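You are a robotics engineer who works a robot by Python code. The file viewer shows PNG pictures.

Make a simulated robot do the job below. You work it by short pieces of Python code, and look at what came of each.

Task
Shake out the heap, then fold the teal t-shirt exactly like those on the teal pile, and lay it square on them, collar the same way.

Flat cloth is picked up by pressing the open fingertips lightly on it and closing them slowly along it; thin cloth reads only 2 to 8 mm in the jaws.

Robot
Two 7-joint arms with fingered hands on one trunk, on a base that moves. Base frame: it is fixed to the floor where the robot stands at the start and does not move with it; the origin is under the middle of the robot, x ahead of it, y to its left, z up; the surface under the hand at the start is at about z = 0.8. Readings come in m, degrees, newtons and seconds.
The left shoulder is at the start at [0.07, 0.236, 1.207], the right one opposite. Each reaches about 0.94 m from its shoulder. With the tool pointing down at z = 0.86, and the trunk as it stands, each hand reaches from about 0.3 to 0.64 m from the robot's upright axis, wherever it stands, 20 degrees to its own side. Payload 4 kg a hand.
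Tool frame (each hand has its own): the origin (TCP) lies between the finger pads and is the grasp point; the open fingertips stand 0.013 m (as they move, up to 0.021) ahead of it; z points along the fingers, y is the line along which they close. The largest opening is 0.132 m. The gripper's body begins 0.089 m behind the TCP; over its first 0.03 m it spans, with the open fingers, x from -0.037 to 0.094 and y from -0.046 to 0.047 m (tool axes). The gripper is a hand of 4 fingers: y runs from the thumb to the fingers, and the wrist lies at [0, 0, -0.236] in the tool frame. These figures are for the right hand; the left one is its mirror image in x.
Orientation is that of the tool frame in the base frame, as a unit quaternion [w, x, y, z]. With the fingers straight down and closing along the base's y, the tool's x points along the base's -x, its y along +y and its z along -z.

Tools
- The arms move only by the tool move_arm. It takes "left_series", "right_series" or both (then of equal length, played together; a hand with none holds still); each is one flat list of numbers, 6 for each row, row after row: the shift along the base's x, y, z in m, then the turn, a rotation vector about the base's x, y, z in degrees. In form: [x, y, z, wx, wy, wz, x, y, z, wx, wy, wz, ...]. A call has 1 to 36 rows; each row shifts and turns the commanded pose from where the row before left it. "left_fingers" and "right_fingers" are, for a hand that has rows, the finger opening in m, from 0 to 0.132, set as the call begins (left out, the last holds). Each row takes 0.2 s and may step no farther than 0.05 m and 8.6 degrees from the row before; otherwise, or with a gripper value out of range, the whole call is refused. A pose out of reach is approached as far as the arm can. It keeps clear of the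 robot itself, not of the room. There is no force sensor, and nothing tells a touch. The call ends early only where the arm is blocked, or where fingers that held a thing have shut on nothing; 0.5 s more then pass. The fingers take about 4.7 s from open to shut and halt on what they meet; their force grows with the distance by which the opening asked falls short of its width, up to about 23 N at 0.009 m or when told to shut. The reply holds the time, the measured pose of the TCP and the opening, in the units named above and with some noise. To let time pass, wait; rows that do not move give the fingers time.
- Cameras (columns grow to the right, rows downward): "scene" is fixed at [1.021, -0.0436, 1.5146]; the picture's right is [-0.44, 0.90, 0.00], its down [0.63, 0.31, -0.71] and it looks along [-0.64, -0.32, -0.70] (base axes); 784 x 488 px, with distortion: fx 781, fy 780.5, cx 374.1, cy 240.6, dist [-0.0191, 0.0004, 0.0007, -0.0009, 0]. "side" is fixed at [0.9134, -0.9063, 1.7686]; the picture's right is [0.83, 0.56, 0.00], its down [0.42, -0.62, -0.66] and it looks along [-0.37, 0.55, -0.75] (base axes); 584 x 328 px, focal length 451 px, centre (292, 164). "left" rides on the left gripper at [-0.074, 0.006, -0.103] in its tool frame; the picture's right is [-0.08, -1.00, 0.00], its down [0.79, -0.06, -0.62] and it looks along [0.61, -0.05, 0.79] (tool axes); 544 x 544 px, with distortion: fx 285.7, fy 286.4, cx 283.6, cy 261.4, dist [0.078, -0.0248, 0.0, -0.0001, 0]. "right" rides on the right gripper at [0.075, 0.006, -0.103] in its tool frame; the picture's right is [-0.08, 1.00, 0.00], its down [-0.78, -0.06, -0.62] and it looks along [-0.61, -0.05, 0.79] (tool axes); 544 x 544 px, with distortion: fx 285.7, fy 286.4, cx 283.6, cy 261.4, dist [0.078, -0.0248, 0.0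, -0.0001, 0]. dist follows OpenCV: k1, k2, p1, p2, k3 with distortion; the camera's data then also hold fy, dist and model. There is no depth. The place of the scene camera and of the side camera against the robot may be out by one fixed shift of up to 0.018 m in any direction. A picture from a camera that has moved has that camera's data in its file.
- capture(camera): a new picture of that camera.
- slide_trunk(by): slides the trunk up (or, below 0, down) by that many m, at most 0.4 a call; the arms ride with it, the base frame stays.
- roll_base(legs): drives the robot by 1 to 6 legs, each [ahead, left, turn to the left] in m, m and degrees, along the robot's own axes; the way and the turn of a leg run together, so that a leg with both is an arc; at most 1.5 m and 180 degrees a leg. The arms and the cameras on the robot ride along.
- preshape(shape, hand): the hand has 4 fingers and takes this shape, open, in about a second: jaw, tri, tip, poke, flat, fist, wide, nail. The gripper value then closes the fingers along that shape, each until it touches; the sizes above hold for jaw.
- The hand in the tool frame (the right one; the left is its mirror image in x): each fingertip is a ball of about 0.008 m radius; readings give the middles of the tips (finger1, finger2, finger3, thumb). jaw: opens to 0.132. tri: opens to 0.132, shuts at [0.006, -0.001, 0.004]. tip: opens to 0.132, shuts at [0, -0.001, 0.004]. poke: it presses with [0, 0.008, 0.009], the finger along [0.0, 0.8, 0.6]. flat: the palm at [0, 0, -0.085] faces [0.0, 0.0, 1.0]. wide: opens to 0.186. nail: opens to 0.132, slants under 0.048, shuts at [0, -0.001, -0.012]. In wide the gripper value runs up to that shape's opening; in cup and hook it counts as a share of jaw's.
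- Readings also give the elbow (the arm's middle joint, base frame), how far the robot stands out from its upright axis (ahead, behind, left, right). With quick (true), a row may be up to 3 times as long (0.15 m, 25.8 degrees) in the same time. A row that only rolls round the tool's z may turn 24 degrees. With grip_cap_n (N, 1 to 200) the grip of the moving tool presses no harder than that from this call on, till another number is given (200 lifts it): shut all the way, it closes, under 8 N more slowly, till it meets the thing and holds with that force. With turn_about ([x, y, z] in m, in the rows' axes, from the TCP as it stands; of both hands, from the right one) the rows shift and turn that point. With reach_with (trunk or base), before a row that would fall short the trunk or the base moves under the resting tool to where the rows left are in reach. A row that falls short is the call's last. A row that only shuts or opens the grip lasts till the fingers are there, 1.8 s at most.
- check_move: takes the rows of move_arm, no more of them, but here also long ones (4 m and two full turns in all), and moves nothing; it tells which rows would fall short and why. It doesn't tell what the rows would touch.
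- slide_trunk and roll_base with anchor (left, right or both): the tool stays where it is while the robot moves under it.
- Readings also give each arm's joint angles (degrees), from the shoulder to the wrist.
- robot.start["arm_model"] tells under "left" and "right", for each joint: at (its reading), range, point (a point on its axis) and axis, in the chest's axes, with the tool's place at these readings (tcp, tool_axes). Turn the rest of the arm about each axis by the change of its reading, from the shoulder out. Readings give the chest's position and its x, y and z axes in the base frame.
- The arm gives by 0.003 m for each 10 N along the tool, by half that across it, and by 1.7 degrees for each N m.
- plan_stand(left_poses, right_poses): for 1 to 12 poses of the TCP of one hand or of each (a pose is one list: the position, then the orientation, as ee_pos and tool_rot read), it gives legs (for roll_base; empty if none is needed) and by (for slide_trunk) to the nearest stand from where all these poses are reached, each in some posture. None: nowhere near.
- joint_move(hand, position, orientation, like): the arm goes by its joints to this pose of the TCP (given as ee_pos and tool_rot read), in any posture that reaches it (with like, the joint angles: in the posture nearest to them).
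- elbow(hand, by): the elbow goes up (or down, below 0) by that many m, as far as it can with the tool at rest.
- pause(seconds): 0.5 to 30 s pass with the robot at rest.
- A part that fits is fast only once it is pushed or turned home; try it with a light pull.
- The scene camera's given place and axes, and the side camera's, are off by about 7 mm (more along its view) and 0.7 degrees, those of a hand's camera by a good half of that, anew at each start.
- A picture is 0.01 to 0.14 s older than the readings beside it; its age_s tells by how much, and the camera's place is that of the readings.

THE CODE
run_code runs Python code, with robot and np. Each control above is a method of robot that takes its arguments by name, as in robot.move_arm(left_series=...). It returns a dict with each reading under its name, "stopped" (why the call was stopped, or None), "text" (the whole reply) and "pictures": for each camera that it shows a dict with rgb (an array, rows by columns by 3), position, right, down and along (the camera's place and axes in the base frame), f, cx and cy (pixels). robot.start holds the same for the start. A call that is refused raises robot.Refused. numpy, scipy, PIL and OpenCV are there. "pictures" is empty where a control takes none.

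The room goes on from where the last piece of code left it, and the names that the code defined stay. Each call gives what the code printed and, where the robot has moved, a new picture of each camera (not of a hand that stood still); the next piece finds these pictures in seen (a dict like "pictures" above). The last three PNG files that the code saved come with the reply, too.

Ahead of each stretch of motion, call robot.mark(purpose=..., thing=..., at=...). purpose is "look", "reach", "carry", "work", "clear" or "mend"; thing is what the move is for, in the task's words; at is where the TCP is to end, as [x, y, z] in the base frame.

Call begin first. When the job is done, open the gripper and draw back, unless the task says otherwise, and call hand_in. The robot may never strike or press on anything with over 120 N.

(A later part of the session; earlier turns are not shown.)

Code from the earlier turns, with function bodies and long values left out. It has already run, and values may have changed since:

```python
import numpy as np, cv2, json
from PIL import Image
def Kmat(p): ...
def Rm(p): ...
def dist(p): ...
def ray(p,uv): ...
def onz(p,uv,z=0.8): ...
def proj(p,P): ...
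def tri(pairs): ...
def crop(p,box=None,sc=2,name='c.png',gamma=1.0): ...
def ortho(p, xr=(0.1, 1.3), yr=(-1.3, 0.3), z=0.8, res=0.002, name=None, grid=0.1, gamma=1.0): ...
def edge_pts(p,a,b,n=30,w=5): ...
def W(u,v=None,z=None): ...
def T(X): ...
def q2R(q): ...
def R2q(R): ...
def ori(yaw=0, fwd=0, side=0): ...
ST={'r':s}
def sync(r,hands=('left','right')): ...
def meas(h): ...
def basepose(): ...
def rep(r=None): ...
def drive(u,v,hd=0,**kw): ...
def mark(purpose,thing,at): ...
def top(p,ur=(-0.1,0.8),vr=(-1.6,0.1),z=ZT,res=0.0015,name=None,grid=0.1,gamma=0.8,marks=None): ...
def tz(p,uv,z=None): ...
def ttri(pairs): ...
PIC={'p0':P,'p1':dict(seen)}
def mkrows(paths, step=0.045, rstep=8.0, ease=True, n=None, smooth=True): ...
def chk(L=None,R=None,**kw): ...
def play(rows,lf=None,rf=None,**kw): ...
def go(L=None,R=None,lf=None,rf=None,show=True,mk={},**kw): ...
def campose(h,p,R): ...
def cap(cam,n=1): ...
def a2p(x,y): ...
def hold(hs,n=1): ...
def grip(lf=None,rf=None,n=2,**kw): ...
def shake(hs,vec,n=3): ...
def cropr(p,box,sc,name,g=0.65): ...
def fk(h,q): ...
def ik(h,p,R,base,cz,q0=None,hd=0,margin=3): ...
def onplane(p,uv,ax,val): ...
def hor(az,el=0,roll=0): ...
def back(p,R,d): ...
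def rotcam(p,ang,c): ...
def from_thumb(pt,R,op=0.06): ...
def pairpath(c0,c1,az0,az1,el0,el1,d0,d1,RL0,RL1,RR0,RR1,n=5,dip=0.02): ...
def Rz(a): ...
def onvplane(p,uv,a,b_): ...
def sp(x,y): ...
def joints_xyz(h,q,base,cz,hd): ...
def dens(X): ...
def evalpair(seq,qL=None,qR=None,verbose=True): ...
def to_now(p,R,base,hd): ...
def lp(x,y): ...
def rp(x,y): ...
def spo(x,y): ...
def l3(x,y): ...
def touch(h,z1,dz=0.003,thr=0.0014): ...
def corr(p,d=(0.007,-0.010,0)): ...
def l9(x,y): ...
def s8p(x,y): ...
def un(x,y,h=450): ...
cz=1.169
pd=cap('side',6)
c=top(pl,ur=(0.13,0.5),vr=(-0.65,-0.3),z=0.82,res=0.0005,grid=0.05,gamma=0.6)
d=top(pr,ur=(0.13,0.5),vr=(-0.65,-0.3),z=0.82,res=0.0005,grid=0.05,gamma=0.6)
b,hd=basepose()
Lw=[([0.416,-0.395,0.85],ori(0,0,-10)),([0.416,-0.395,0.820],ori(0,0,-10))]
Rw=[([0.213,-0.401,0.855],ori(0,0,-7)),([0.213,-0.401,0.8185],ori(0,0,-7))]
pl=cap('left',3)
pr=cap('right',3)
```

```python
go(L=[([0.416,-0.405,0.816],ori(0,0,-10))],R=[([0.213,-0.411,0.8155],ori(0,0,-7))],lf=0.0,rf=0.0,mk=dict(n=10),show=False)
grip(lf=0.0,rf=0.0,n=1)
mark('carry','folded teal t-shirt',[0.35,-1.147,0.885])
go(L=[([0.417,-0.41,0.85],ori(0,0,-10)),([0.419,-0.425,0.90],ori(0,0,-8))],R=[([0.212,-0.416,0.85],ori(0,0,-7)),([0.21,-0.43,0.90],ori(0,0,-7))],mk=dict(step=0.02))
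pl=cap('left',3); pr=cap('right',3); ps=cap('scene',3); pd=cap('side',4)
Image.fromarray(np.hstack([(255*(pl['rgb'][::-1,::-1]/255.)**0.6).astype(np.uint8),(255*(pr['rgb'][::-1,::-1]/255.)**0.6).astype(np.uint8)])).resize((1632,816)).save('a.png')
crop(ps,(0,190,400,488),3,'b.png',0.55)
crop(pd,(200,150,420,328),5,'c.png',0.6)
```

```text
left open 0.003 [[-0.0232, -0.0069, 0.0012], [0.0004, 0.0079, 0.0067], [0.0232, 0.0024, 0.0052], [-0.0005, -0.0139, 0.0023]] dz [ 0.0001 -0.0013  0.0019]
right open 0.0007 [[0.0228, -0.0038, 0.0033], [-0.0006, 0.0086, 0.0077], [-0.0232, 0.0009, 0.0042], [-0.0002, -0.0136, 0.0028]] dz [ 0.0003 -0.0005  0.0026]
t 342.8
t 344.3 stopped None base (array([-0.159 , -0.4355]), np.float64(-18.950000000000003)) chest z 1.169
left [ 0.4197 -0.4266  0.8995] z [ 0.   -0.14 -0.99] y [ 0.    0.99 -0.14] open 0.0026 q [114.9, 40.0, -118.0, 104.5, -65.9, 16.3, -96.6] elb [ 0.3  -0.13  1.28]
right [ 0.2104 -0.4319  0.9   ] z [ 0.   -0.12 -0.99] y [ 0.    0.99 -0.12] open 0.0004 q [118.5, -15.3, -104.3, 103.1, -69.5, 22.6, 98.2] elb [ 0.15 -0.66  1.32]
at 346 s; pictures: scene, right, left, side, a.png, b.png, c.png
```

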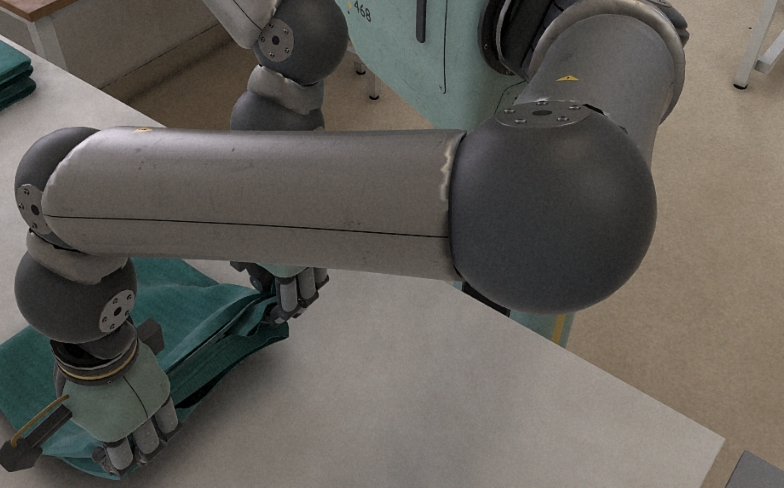

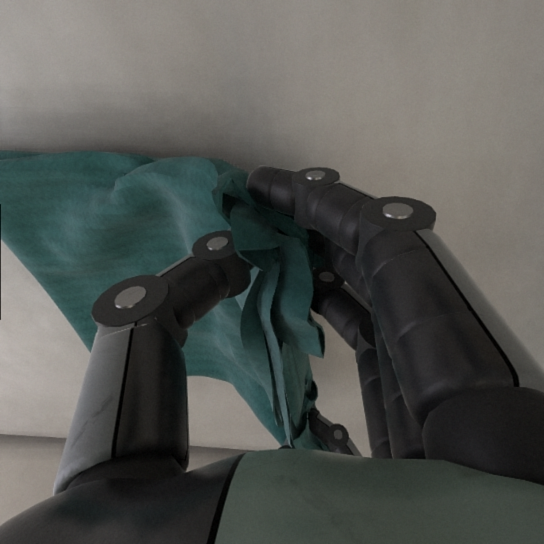

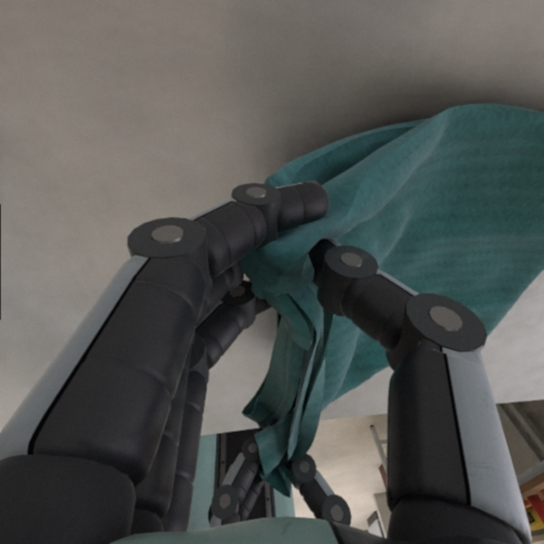

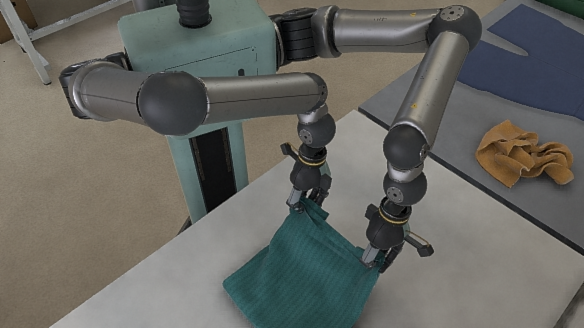

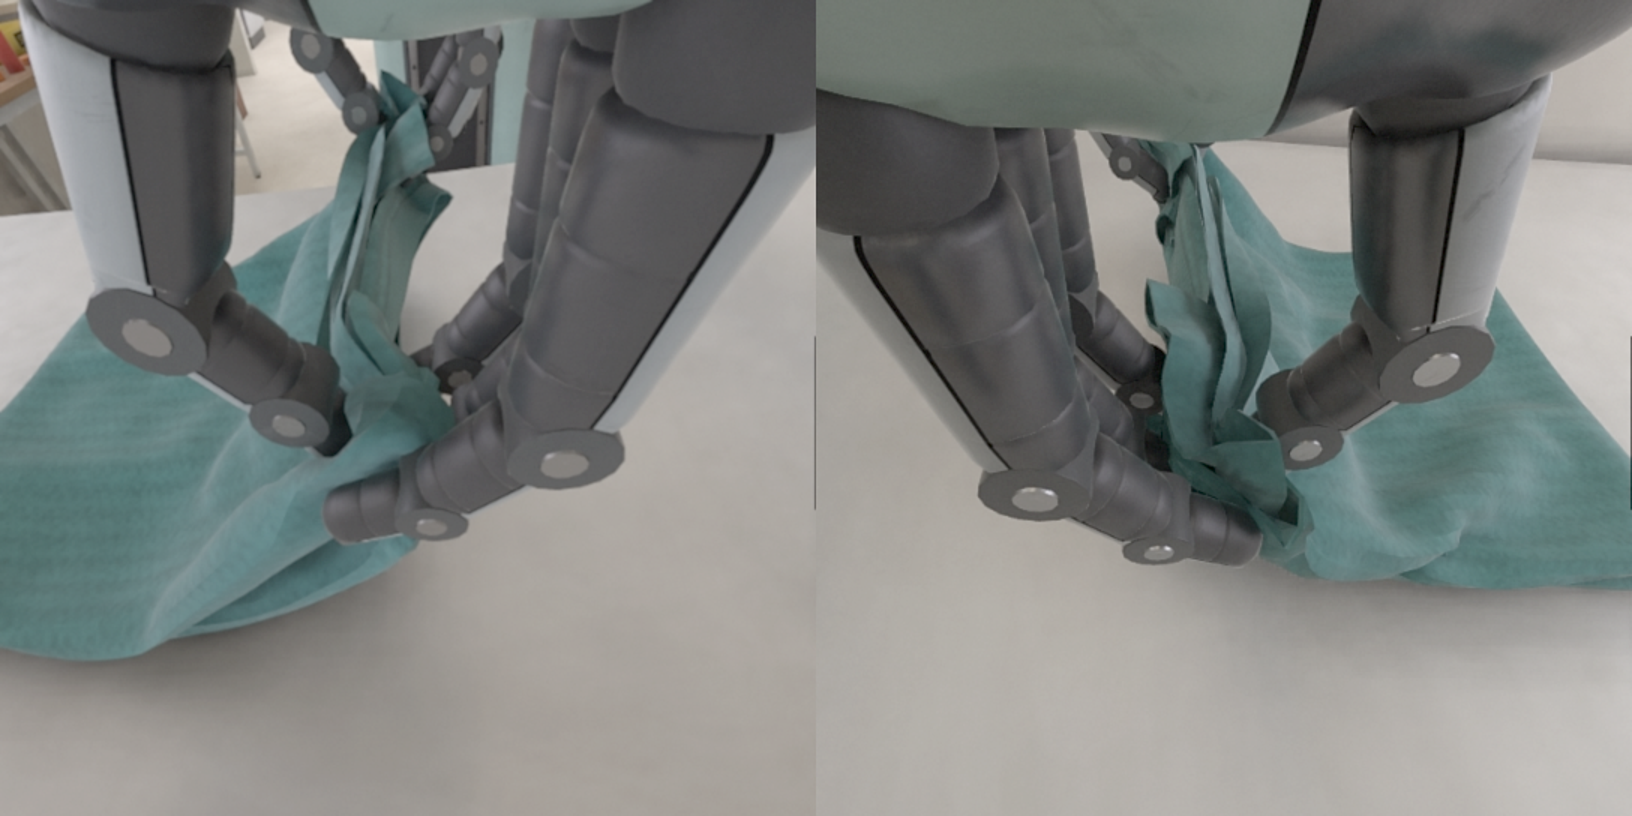

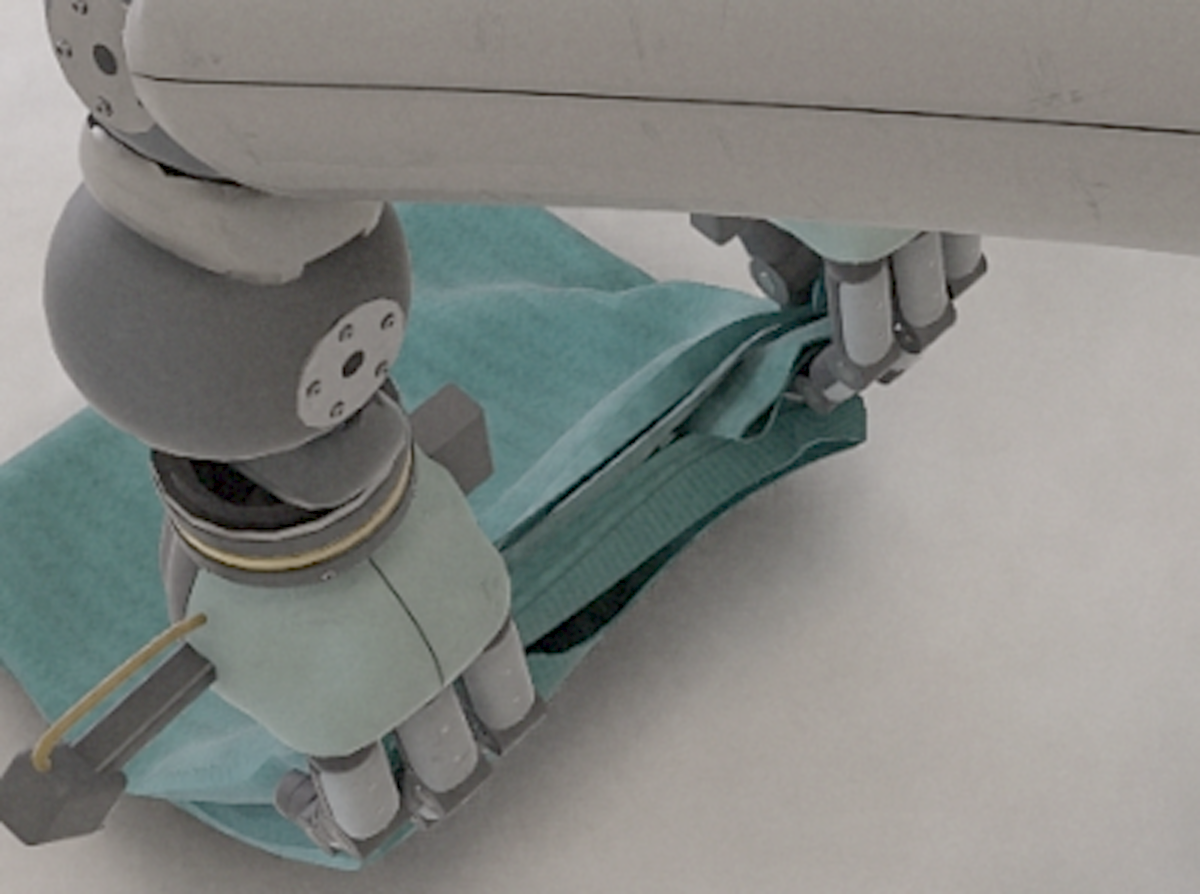

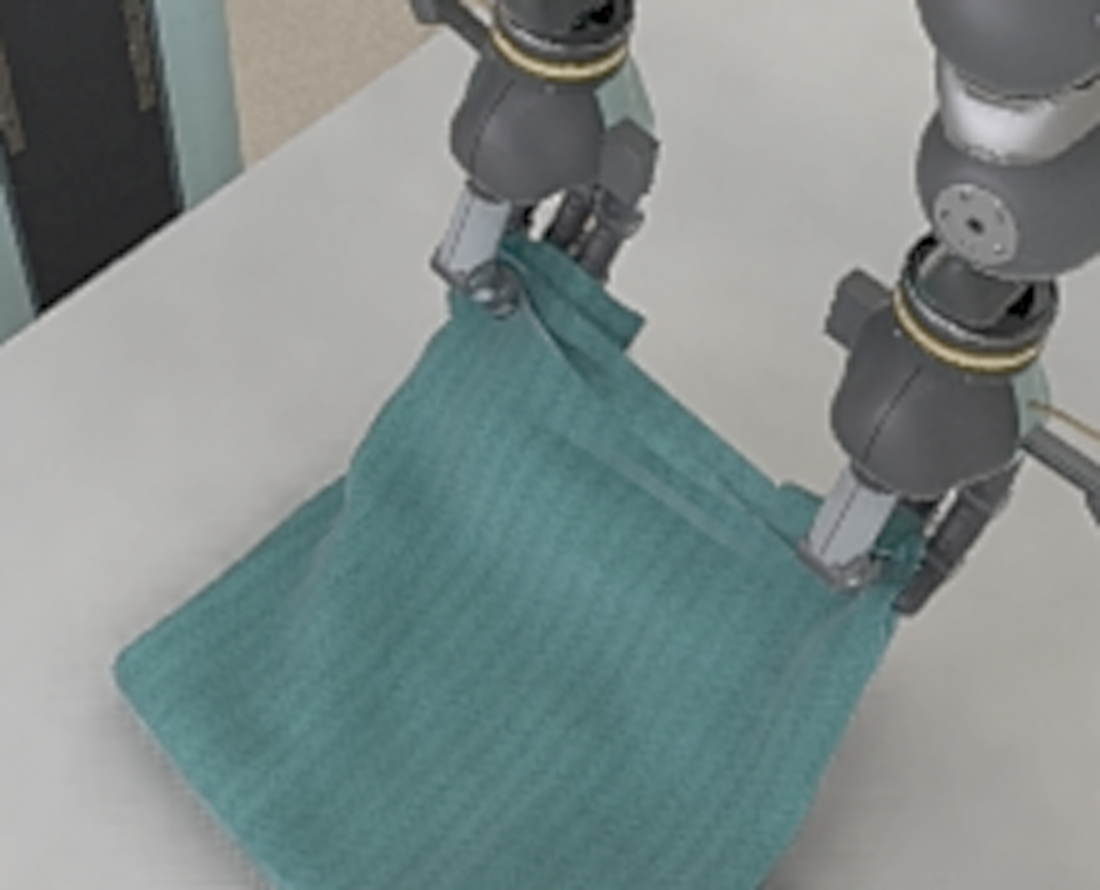

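```python
Lw=[([0.42,-0.46,0.96],ori(0,0,-5)),([0.42,-0.52,1.02],ori(0,0,0))]
Rw=[([0.209,-0.463,0.96],ori(0,0,-4)),([0.209,-0.522,1.02],ori(0,0,0))]
r=chk(L=Lw,R=Rw)
go(L=Lw,R=Rw,mk=dict(step=0.035),show=False)
r=robot.slide_trunk(by=0.18); ST['r']=r; sync(r); rep()
pl=cap('left',3); pr=cap('right',3); ps=cap('scene',3); pd=cap('side',4)
Image.fromarray(np.hstack([(255*(pl['rgb'][::-1,::-1]/255.)**0.6).astype(np.uint8),(255*(pr['rgb'][::-1,::-1]/255.)**0.6).astype(np.uint8)])).resize((1632,816)).save('a.png')
crop(ps,(0,0,400,488),2,'b.png',0.55)
crop(pd,(180,60,460,328),4,'c.png',0.6)
```

```text
5 rows: every row is in reach
left fingertips at the last pose, as now bent (base frame): [[0.801, -0.515, 1.018], [0.781, -0.496, 1.012], [0.757, -0.498, 1.015], [0.777, -0.516, 1.017]]
right fingertips at the last pose, as now bent (base frame): [[0.549, -0.463, 1.017], [0.574, -0.454, 1.013], [0.595, -0.467, 1.016], [0.569, -0.476, 1.017]]
t 353.6 stopped None base (array([-0.159 , -0.4355]), np.float64(-18.950000000000003)) chest z 1.3489
left [ 0.421  -0.5224  1.1989] z [ 0.  0. -1.] y [0.01 1.   0.  ] open 0.0026 q [128.4, 14.7, -122.3, 86.2, -71.8, 38.0, -94.1] elb [ 0.27 -0.26  1.55]
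right [ 0.2105 -0.5246  1.1987] z [-0.01  0.   -1.  ] y [-0.  1.  0.] open 0.0004 q [130.2, 8.6, -100.2, 115.0, -68.2, 34.2, 90.0] elb [ 0.08 -0.78  1.57]
at 355 s; pictures: scene, right, left, side, a.png, b.png, c.png
```

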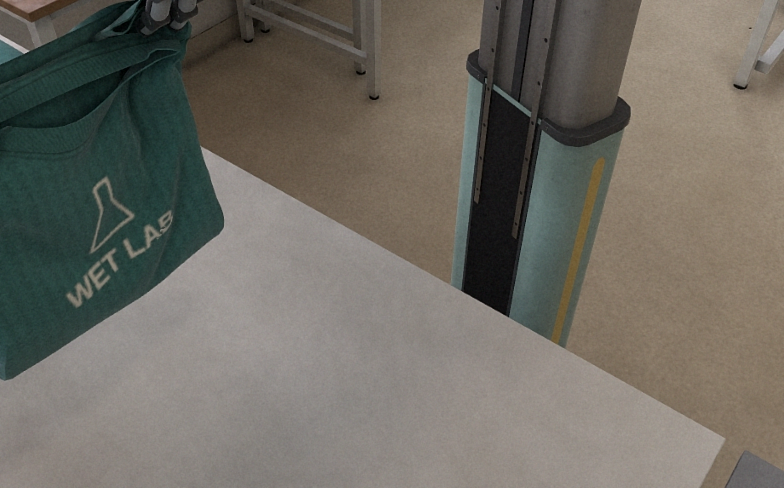

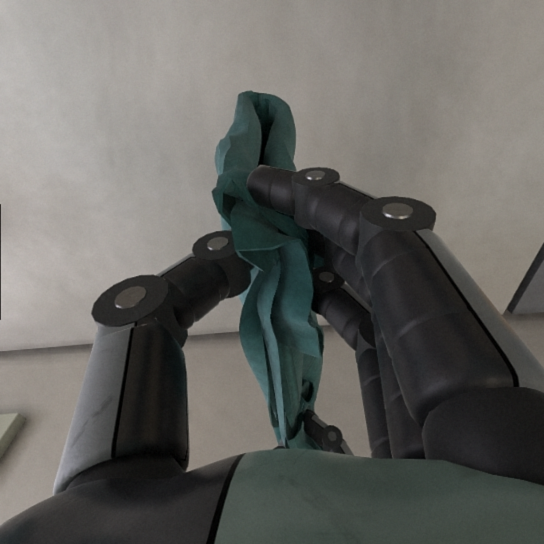

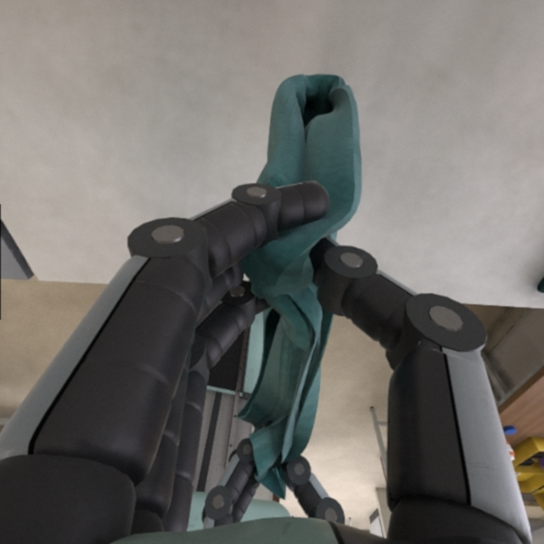

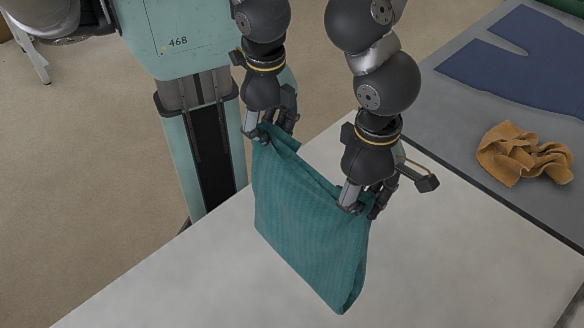

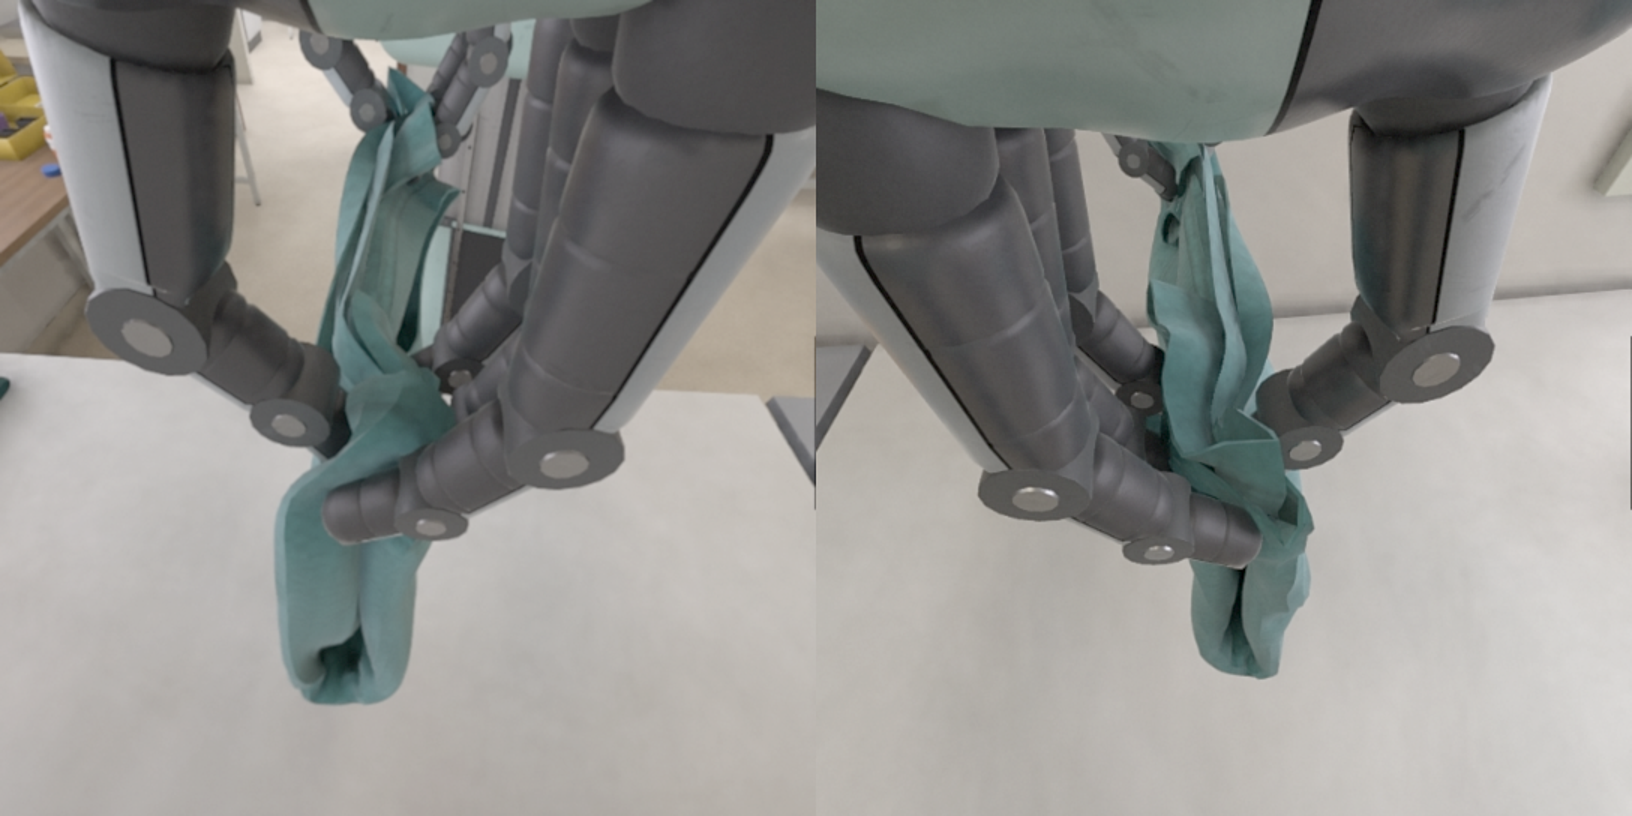

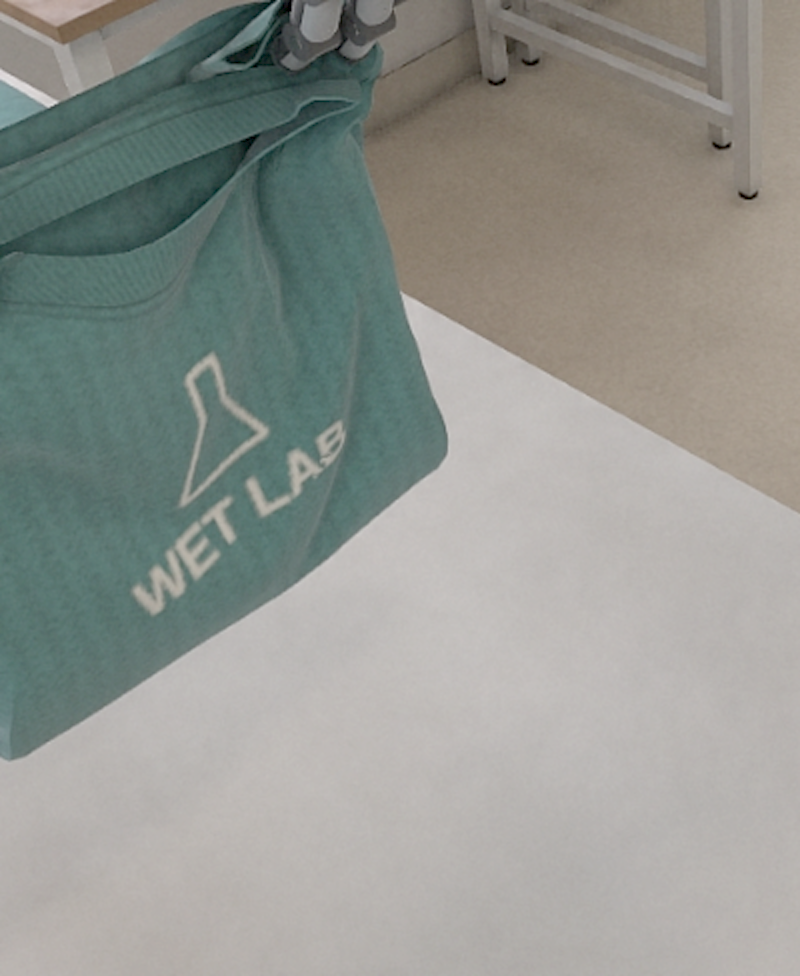

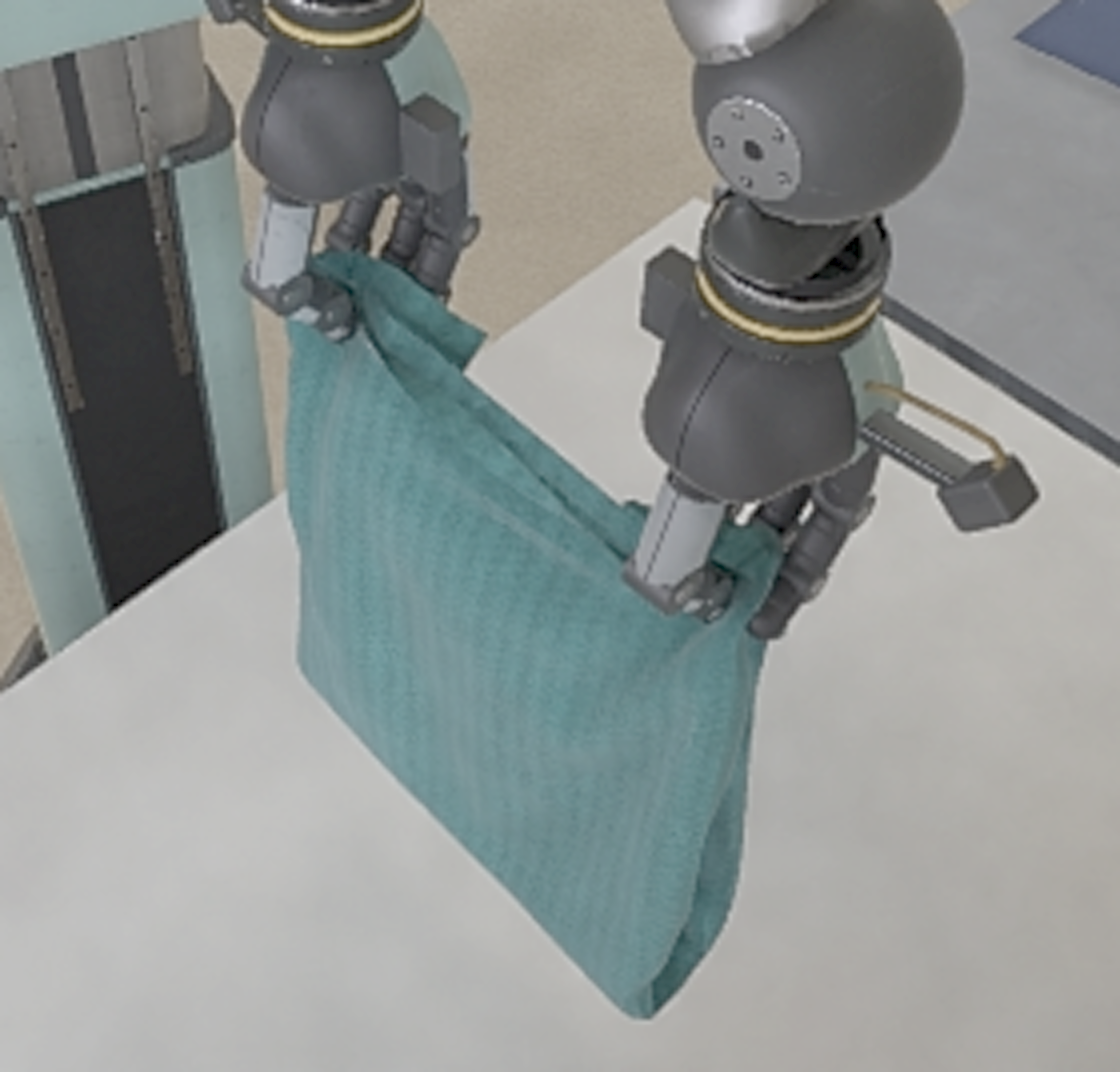

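```python
print('near',ttri([(corr(pd),(255,227)),(corr(ps),(223,228)),(pr,(265,93))]))
print('far',ttri([(corr(pd),(341,314.5)),(corr(ps),(6,378.5)),(pl,(315,75))]))
b,hd=basepose(); cz=ST['r']['chest position'][2]
d=0.211
def pr_(c,az,R): 
    e=np.array([np.cos(np.radians(az)),np.sin(np.radians(az)),0]); c=np.array(c); return c+e*d/2,R,c-e*d/2,R
seq=[]
for az,c,ln in [(30,[0.30,-0.56,1.2],-5),(60,[0.26,-0.60,1.2],-12),(90,[0.2,-0.65,1.2],-20)]:
    seq.append(pr_(c,az,ori(az,ln))+(b,cz,hd))
B=(-0.15,-1.03)
for c,ln,czz in [([0.2,-1.25,1.2],-20,cz),([0.06,-1.25,1.17],-30,cz),([0.2,-1.25,1.07],-30,cz),([0.3,-1.25,0.96],-30,cz),([0.35,-1.25,0.885],-30,cz),([0.35,-1.25,0.885],-30,1.2)]:
    seq.append(pr_(c,90,ori(90,ln))+(B,czz,-15))
evalpair(seq)
```

```text
near (array([ 0.181 , -0.5544,  0.9116]), array([0.0112, 0.0036, 0.012 ]))
far (array([ 0.4497, -0.5671,  0.9041]), array([0.0081, 0.007 , 0.0132]))
L [ 126   18 -118   88  -77   39  -66] 0.0 R [ 133   18 -110  116  -67   39   48] 0.0 gap 0.18
L [ 123   22 -108   99  -80   41  -27] 0.0 R [ 137   21 -124  111  -68   47    3] 0.0 gap 0.19
L [116  20 -95 109 -78  44  22] 0.0 R [ 141   17 -139  104  -66   57  -41] 0.0 gap 0.18
L [116  14 -94 105 -78  44  21] 0.0 R [ 144   23 -142  110  -67   55  -40] 0.0 gap 0.18
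L [104  13 -85 122 -67  40  46] 0.0 R [ 148   34 -143  133  -67   53  -30] 0.0 gap 0.19
L [ 102   13 -106  101  -68   39   15] 0.0 R [ 124   18 -144  102  -64   49  -40] 0.0 gap 0.18
L [  96    4 -124   73  -62   45   -5] 0.0 R [  99    4 -144   62  -73   51  -59] 0.0 gap 0.16
L [  88   -7 -140   50  -54   57  -11] 0.0 R [  83   -4 -144   32  -81   51  -74] 0.025 gap 0.14
L [ 105   -1 -132   66  -62   60  -10] 0.0 R [ 105    1 -144   56  -81   57  -67] 0.022 gap 0.14
at 355 s; pictures: none, as the robot has not moved
```

```python
qLs=[116,20,-95,109,-78,44,22]; qRs=[141,17,-139,104,-66,57,-41]
for B,h_,czz in [((-0.125,-1.03),-5,1.25),((-0.125,-1.03),-10,1.25),((-0.125,-1.04),0,1.25),((-0.125,-1.04),-5,1.2)]:
    print(B,h_,czz)
    seq=[pr_(c,90,ori(90,ln))+(B,czz,h_) for c,ln in [([0.10,-1.25,1.2],-25),([0.055,-1.25,1.15],-30),([0.2,-1.25,1.06],-28),([0.3,-1.25,0.96],-25),([0.35,-1.25,0.885],-25),([0.40,-1.25,0.87],0)]]
    evalpair(seq,qLs,qRs)
```

```text
(-0.125, -1.03) -5 1.25
L [123   2 -78 106 -76  58  34] 0.0 R [ 167   38 -144  132  -81   68  -37] 0.04 gap 0.14
L [112   1 -76 114 -71  51  45] 0.0 R [ 167   45 -144  141  -81   66  -31] 0.021 gap 0.16
L [ 113    1 -100   97  -71   49   15] 0.0 R [ 141   39 -144  118  -77   50  -39] 0.0 gap 0.18
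L [ 108   -6 -117   78  -65   48   -1] 0.0 R [ 122   30 -144   97  -69   43  -43] 0.0 gap 0.17
L [ 100  -14 -130   60  -60   54   -8] 0.0 R [ 108   23 -144   79  -66   43  -48] 0.0 gap 0.16
L [ 105  -10 -127   76  -54   23    4] 0.0 R [ 112   35 -139   96  -52   14  -37] 0.0 gap 0.20
(-0.125, -1.03) -10 1.25
L [121   7 -77 110 -76  57  39] 0.0 R [ 167   33 -144  128  -81   69  -43] 0.017 gap 0.16
L [111   6 -75 118 -70  49  50] 0.0 R [ 166   42 -144  139  -80   66  -36] 0.0 gap 0.18
L [111   8 -98 102 -72  47  19] 0.0 R [ 140   30 -144  114  -71   53  -39] 0.0 gap 0.18
L [ 106    2 -114   83  -68   44    2] 0.0 R [ 120   21 -144   92  -66   47  -44] 0.0 gap 0.17
L [ 100   -4 -125   67  -63   47   -7] 0.0 R [ 106   14 -144   73  -66   47  -50] 0.0 gap 0.16
L [ 103   -1 -124   82  -57   18    4] 0.0 R [ 110   27 -137   91  -52   17  -38] 0.0 gap 0.20
(-0.125, -1.04) 0 1.25
L [124  -1 -79 104 -77  59  29] 0.0 R [ 167   43 -142  136  -81   68  -28] 0.058 gap 0.13
L [114  -2 -77 112 -71  52  40] 0.0 R [ 167   47 -144  141  -81   68  -26] 0.045 gap 0.15
L [ 115   -4 -101   94  -70   52   12] 0.0 R [ 144   47 -144  122  -81   48  -36] 0.0 gap 0.19
L [ 109  -13 -120   74  -63   52   -3] 0.0 R [ 124   37 -144  102  -71   40  -41] 0.0 gap 0.18
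L [ 101  -20 -134   57  -55   58   -8] 0.003 R [ 110   30 -144   85  -66   40  -45] 0.0 gap 0.17
L [ 106  -16 -130   73  -50   27    3] 0.0 R [ 114   42 -141  101  -53   12  -36] 0.0 gap 0.20
(-0.125, -1.04) -5 1.2
L [129   4 -77 102 -80  65  29] 0.0 R [ 167   32 -143  127  -81   73  -39] 0.069 gap 0.13
L [117   3 -72 112 -73  57  44] 0.0 R [ 167   42 -139  139  -81   73  -29] 0.043 gap 0.14
L [118   3 -97  97 -74  55  14] 0.0 R [ 148   35 -144  117  -80   57  -42] 0.0 gap 0.18
L [ 113   -4 -115   80  -69   52   -2] 0.0 R [ 128   28 -144   98  -71   48  -43] 0.0 gap 0.17
L [ 106  -11 -127   65  -64   55   -9] 0.0 R [ 114   22 -144   83  -69   47  -48] 0.0 gap 0.16
L [ 110   -6 -124   81  -57   25    3] 0.0 R [ 118   35 -139   99  -55   18  -35] 0.0 gap 0.20
at 355 s; pictures: none, as the robot has not moved
```

```python
for B,h_,czz in [((-0.135,-1.03),-10,1.31),((-0.135,-1.03),-10,1.349),((-0.125,-1.03),-7,1.33)]:
    print(B,h_,czz)
    seq=[pr_(c,90,ori(90,ln))+(B,czz,h_) for c,ln in [([0.13,-1.25,1.2],-18),([0.055,-1.25,1.16],-24),([0.2,-1.25,1.06],-24),([0.3,-1.25,0.96],-23),([0.35,-1.25,0.885],-22),([0.40,-1.25,0.87],0)]]
    evalpair(seq,qLs,qRs)
```

```text
(-0.135, -1.03) -10 1.31
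L [119   7 -84 112 -75  46  35] 0.0 R [ 163   40 -143  131  -73   56  -34] 0.0 gap 0.19
L [110   5 -80 121 -69  41  49] 0.0 R [ 156   51 -136  141  -81   54  -29] 0.009 gap 0.20
L [ 107    7 -102  103  -69   37   19] 0.0 R [ 131   34 -140  115  -69   41  -35] 0.0 gap 0.19
L [ 101    1 -118   81  -64   38    1] 0.0 R [ 113   21 -143   89  -62   40  -42] 0.0 gap 0.18
L [  94   -6 -129   63  -59   42   -8] 0.0 R [ 100   14 -144   69  -60   42  -48] 0.0 gap 0.17
L [  97   -4 -129   75  -54   16    2] 0.0 R [ 102   24 -139   84  -47   15  -39] 0.0 gap 0.20
(-0.135, -1.03) -10 1.349
L [115   7 -86 115 -73  41  36] 0.0 R [ 158   42 -144  133  -69   49  -30] 0.0 gap 0.20
L [107   4 -85 123 -68  35  49] 0.0 R [ 146   53 -134  141  -81   46  -27] 0.014 gap 0.20
L [ 104    6 -105  102  -66   34   18] 0.0 R [ 123   36 -137  114  -70   35  -35] 0.0 gap 0.20
L [  97   -1 -121   78  -61   36    0] 0.0 R [ 107   21 -141   86  -62   37  -43] 0.0 gap 0.18
L [  89   -9 -132   58  -56   42   -8] 0.0 R [  94   12 -144   64  -59   40  -49] 0.0 gap 0.17
L [  93   -6 -132   70  -50   16    1] 0.0 R [  97   23 -139   80  -45   14  -41] 0.0 gap 0.20
(-0.125, -1.03) -7 1.33
L [118   4 -84 112 -74  44  35] 0.0 R [ 164   47 -144  136  -76   52  -31] 0.0 gap 0.19
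L [109   1 -82 121 -68  38  48] 0.0 R [ 157   54 -144  141  -81   51  -31] 0.03 gap 0.21
L [ 106    3 -104  101  -67   36   19] 0.0 R [ 131   39 -144  120  -67   37  -32] 0.0 gap 0.20
L [  99   -4 -120   78  -61   39    1] 0.0 R [ 112   27 -144   94  -61   36  -40] 0.0 gap 0.18
L [  92  -12 -132   59  -56   44   -7] 0.0 R [  99   19 -144   74  -58   37  -45] 0.0 gap 0.17
L [  95   -9 -131   71  -51   17    2] 0.0 R [ 101   29 -140   88  -45   12  -38] 0.0 gap 0.20
at 355 s; pictures: none, as the robot has not moved
```

```python
Lw=[];Rw=[]
for az,c,ln in [(14,[0.295,-0.545,1.2],-2),(28,[0.268,-0.57,1.2],-5),(42,[0.235,-0.595,1.2],-9),(56,[0.195,-0.625,1.2],-13),(70,[0.15,-0.655,1.2],-17),(83,[0.10,-0.689,1.2],-20)]:
    a,Ra,b_,Rb_=pr_(c,az,Rz(az-90)*ori(90,ln)); Lw.append((a,Ra)); Rw.append((b_,Rb_))
r=chk(L=Lw,R=Rw,step=0.025)
if 'every row is in reach' in r['text']:
    go(L=Lw,R=Rw,mk=dict(step=0.025))
    drive(-0.155,-1.03,-12)
    pl=cap('left',3); pr=cap('right',3); ps=cap('scene',3); pd=cap('side',4)
    Image.fromarray(np.hstack([(255*(pl['rgb'][::-1,::-1]/255.)**0.6).astype(np.uint8),(255*(pr['rgb'][::-1,::-1]/255.)**0.6).astype(np.uint8)])).resize((1632,816)).save('a.png')
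    c=top(pl,ur=(-0.05,0.5),vr=(-1.5,-1.0),z=0.847,res=0.0007,grid=0.05,gamma=0.6)
    d_=top(pr,ur=(-0.05,0.5),vr=(-1.5,-1.0),z=0.847,res=0.0007,grid=0.05,gamma=0.6)
    Image.fromarray(np.hstack([c,d_])).save('b.png')
```

```text
16 rows: every row is in reach
left fingertips at the last pose, as now bent (base frame): [[0.478, -0.481, 1.197], [0.456, -0.498, 1.197], [0.455, -0.522, 1.197], [0.476, -0.504, 1.194]]
right fingertips at the last pose, as now bent (base frame): [[0.391, -0.723, 1.197], [0.386, -0.697, 1.198], [0.402, -0.679, 1.198], [0.407, -0.705, 1.194]]
t 358.2 stopped None base (array([-0.159 , -0.4355]), np.float64(-18.950000000000003)) chest z 1.3492
left [ 0.1117 -0.586   1.201 ] z [-0.34  0.05 -0.94] y [-0.93  0.11  0.34] open 0.0026 q [122.0, 9.8, -95.1, 113.4, -64.4, 46.0, 35.8] elb [ 0.28 -0.3   1.53]
right [ 0.0849 -0.7955  1.2007] z [-0.34  0.05 -0.94] y [-0.93  0.12  0.34] open 0.0 q [148.5, 39.7, -135.8, 125.4, -76.7, 50.0, -35.4] elb [-0.08 -0.92  1.58]
t 361.9 stopped None base (array([-0.1577, -1.0232]), np.float64(-12.15)) chest z 1.3492
left [ 0.1263 -1.1456  1.201 ] z [-0.34  0.   -0.94] y [-0.94 -0.    0.34] open 0.0026 q [121.9, 9.9, -95.1, 113.6, -64.4, 45.9, 35.8] elb [ 0.25 -0.84  1.53]
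right [ 0.1257 -1.3565  1.2014] z [-0.34  0.01 -0.94] y [-0.94  0.    0.34] open 0.0 q [148.4, 39.6, -135.7, 125.3, -76.7, 50.0, -35.3] elb [-0.02 -1.51  1.58]
at 364 s; pictures: scene, right, left, side, a.png, b.png
```

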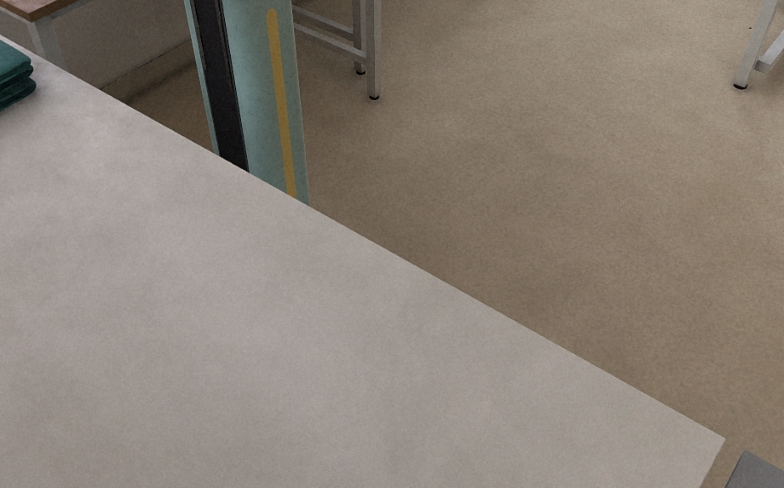

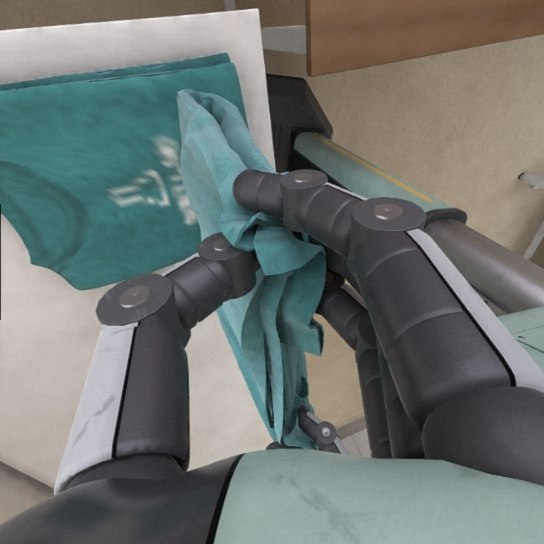

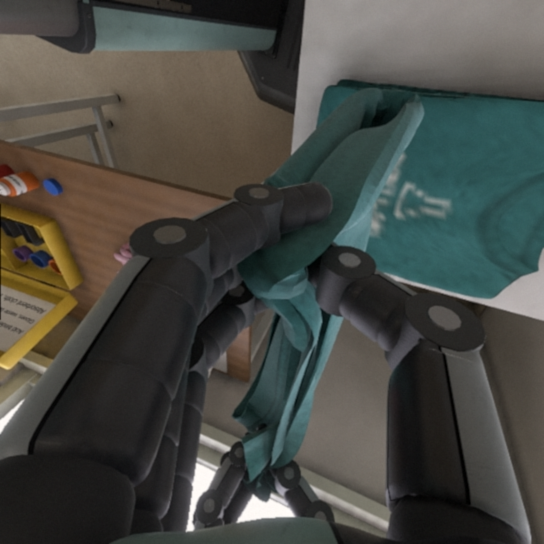

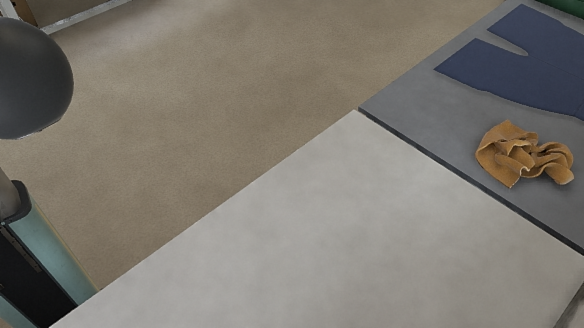

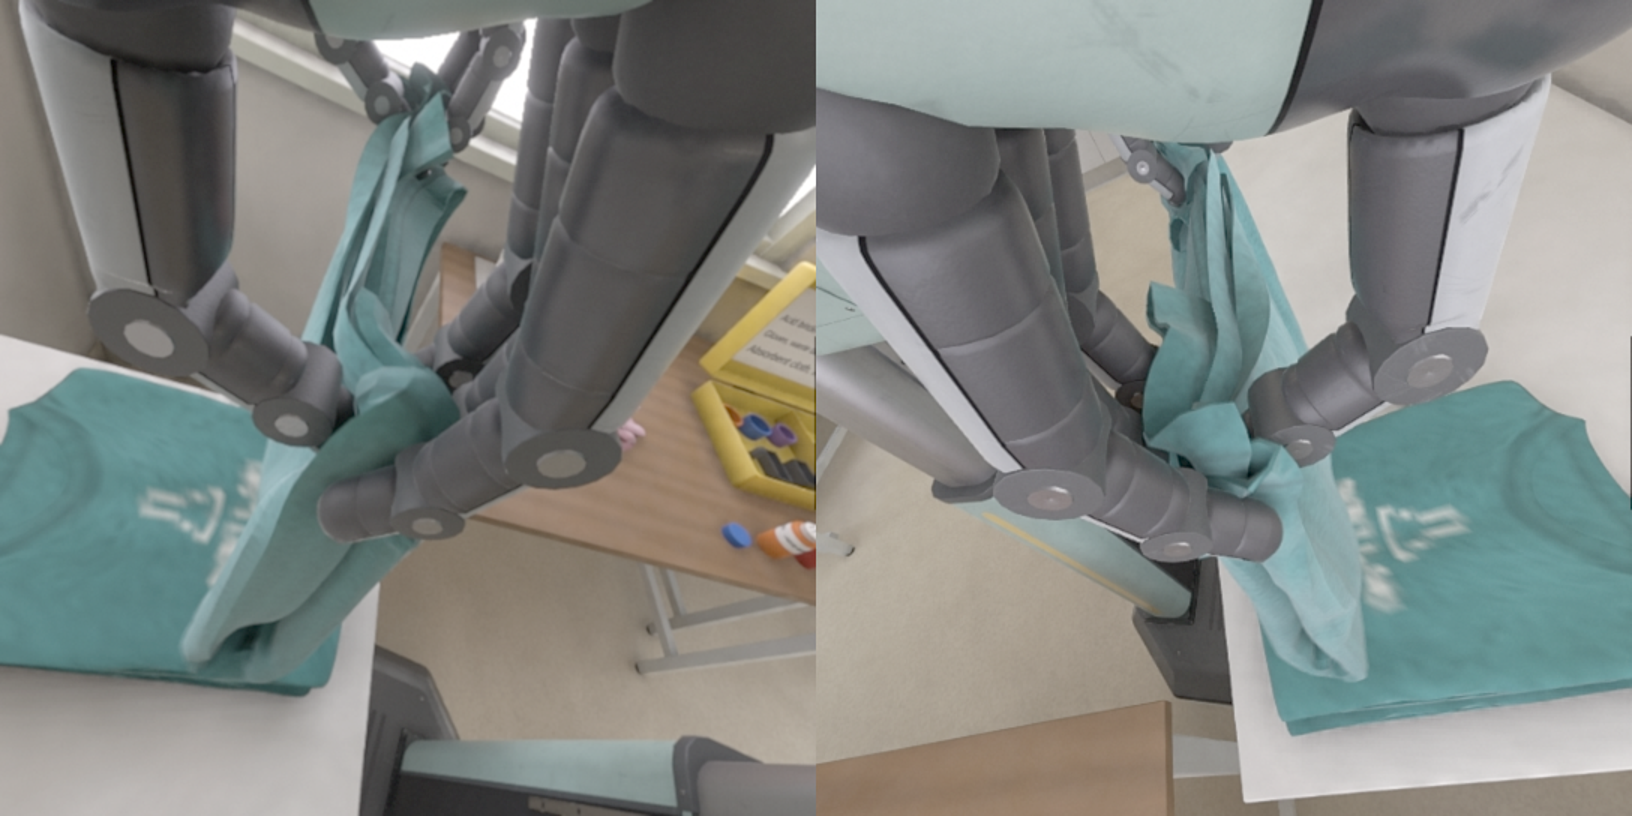

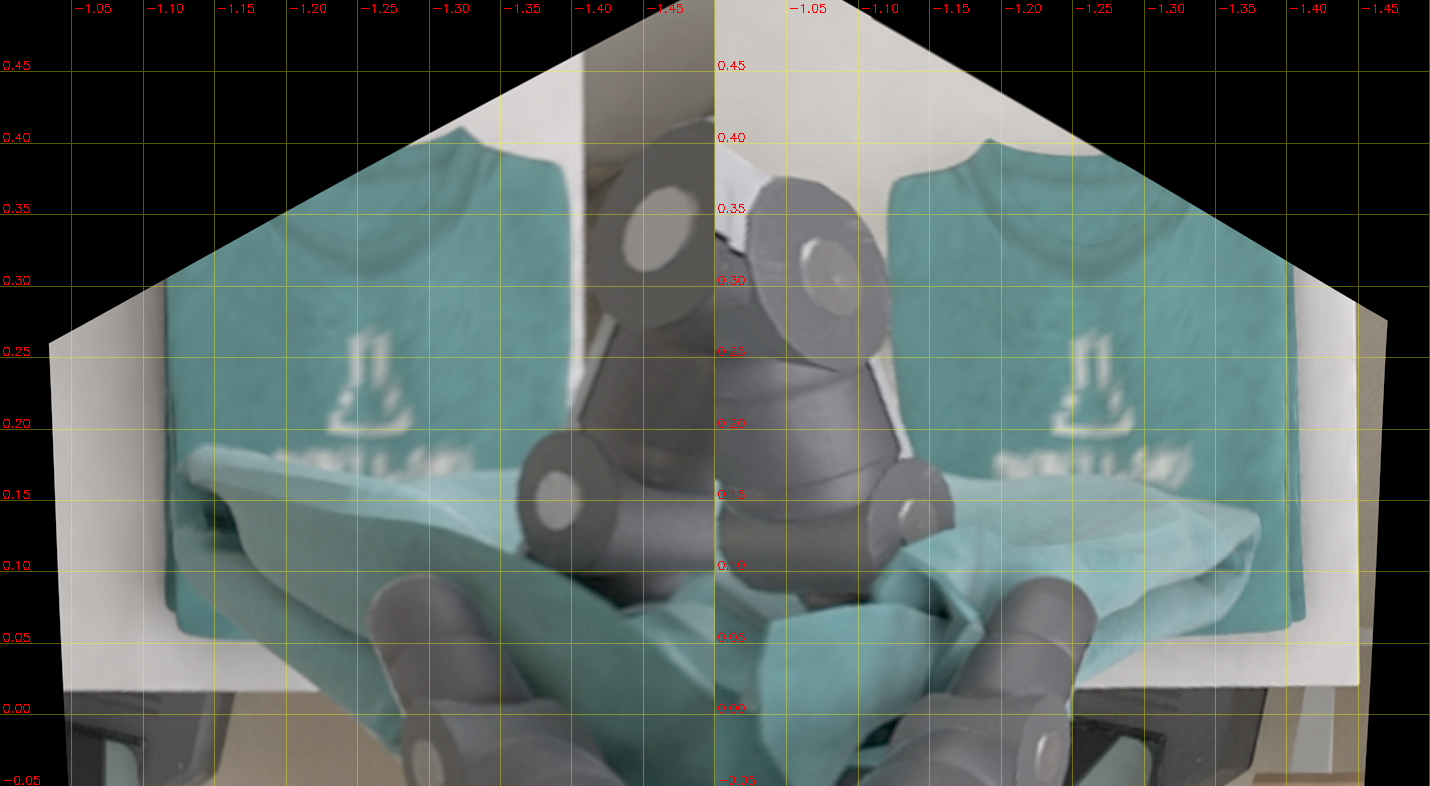

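```python
PIC['pile1']={'left':pl,'right':pr}
def both(pts,d=0.211,az=90):
    Lw=[];Rw=[]
    for u,v,z,ln in pts:
        Lw.append(([u,v+d/2,z],ori(90,ln))); Rw.append(([u,v-d/2,z],ori(90,ln)))
    return Lw,Rw
Lw,Rw=both([(0.09,-1.257,1.19,-23),(0.056,-1.261,1.16,-26)])
L2,R2=both([(0.075,-1.261,1.135,-26),(0.13,-1.261,1.10,-26),(0.21,-1.261,1.04,-25),(0.29,-1.261,0.96,-24),(0.345,-1.261,0.888,-24)])
r=chk(L=Lw+L2,R=Rw+R2)
if 'every row is in reach' in r['text']:
    go(L=Lw,R=Rw,mk=dict(step=0.012))
def look2(z=0.847,ur=(-0.05,0.5)):
    global pl,pr
    pl=cap('left',3); pr=cap('right',3)
    Image.fromarray(np.hstack([(255*(pl['rgb'][::-1,::-1]/255.)**0.7).astype(np.uint8),(255*(pr['rgb'][::-1,::-1]/255.)**0.7).astype(np.uint8)])).resize((1632,816)).save('a.png')
    c=top(pl,ur=ur,vr=(-1.5,-1.0),z=z,res=0.0007,grid=0.05,gamma=0.7)
    d_=top(pr,ur=ur,vr=(-1.5,-1.0),z=z,res=0.0007,grid=0.05,gamma=0.7)
    Image.fromarray(np.hstack([c,d_])).save('b.png')
look2(0.86)
```

```text
12 rows: every row is in reach
left fingertips at the last pose, as now bent (base frame): [[0.589, -1.087, 0.884], [0.566, -1.106, 0.884], [0.568, -1.13, 0.885], [0.586, -1.11, 0.882]]
right fingertips at the last pose, as now bent (base frame): [[0.536, -1.339, 0.884], [0.52, -1.312, 0.885], [0.535, -1.292, 0.884], [0.541, -1.317, 0.881]]
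t 366.9 stopped None base (array([-0.1577, -1.0233]), np.float64(-12.15)) chest z 1.3487
left [ 0.0559 -1.1577  1.1601] z [-0.43  0.   -0.9 ] y [-0.9   0.    0.43] open 0.0026 q [112.9, 6.5, -92.2, 119.2, -59.6, 39.5, 46.1] elb [ 0.28 -0.87  1.48]
right [ 0.0557 -1.3679  1.1599] z [-0.43 -0.   -0.9 ] y [-0.9   0.    0.43] open 0.0 q [147.0, 45.7, -138.5, 136.2, -76.3, 46.4, -30.7] elb [-0.03 -1.53  1.55]
at 368 s; pictures: scene, right, left, side, a.png, b.png
```

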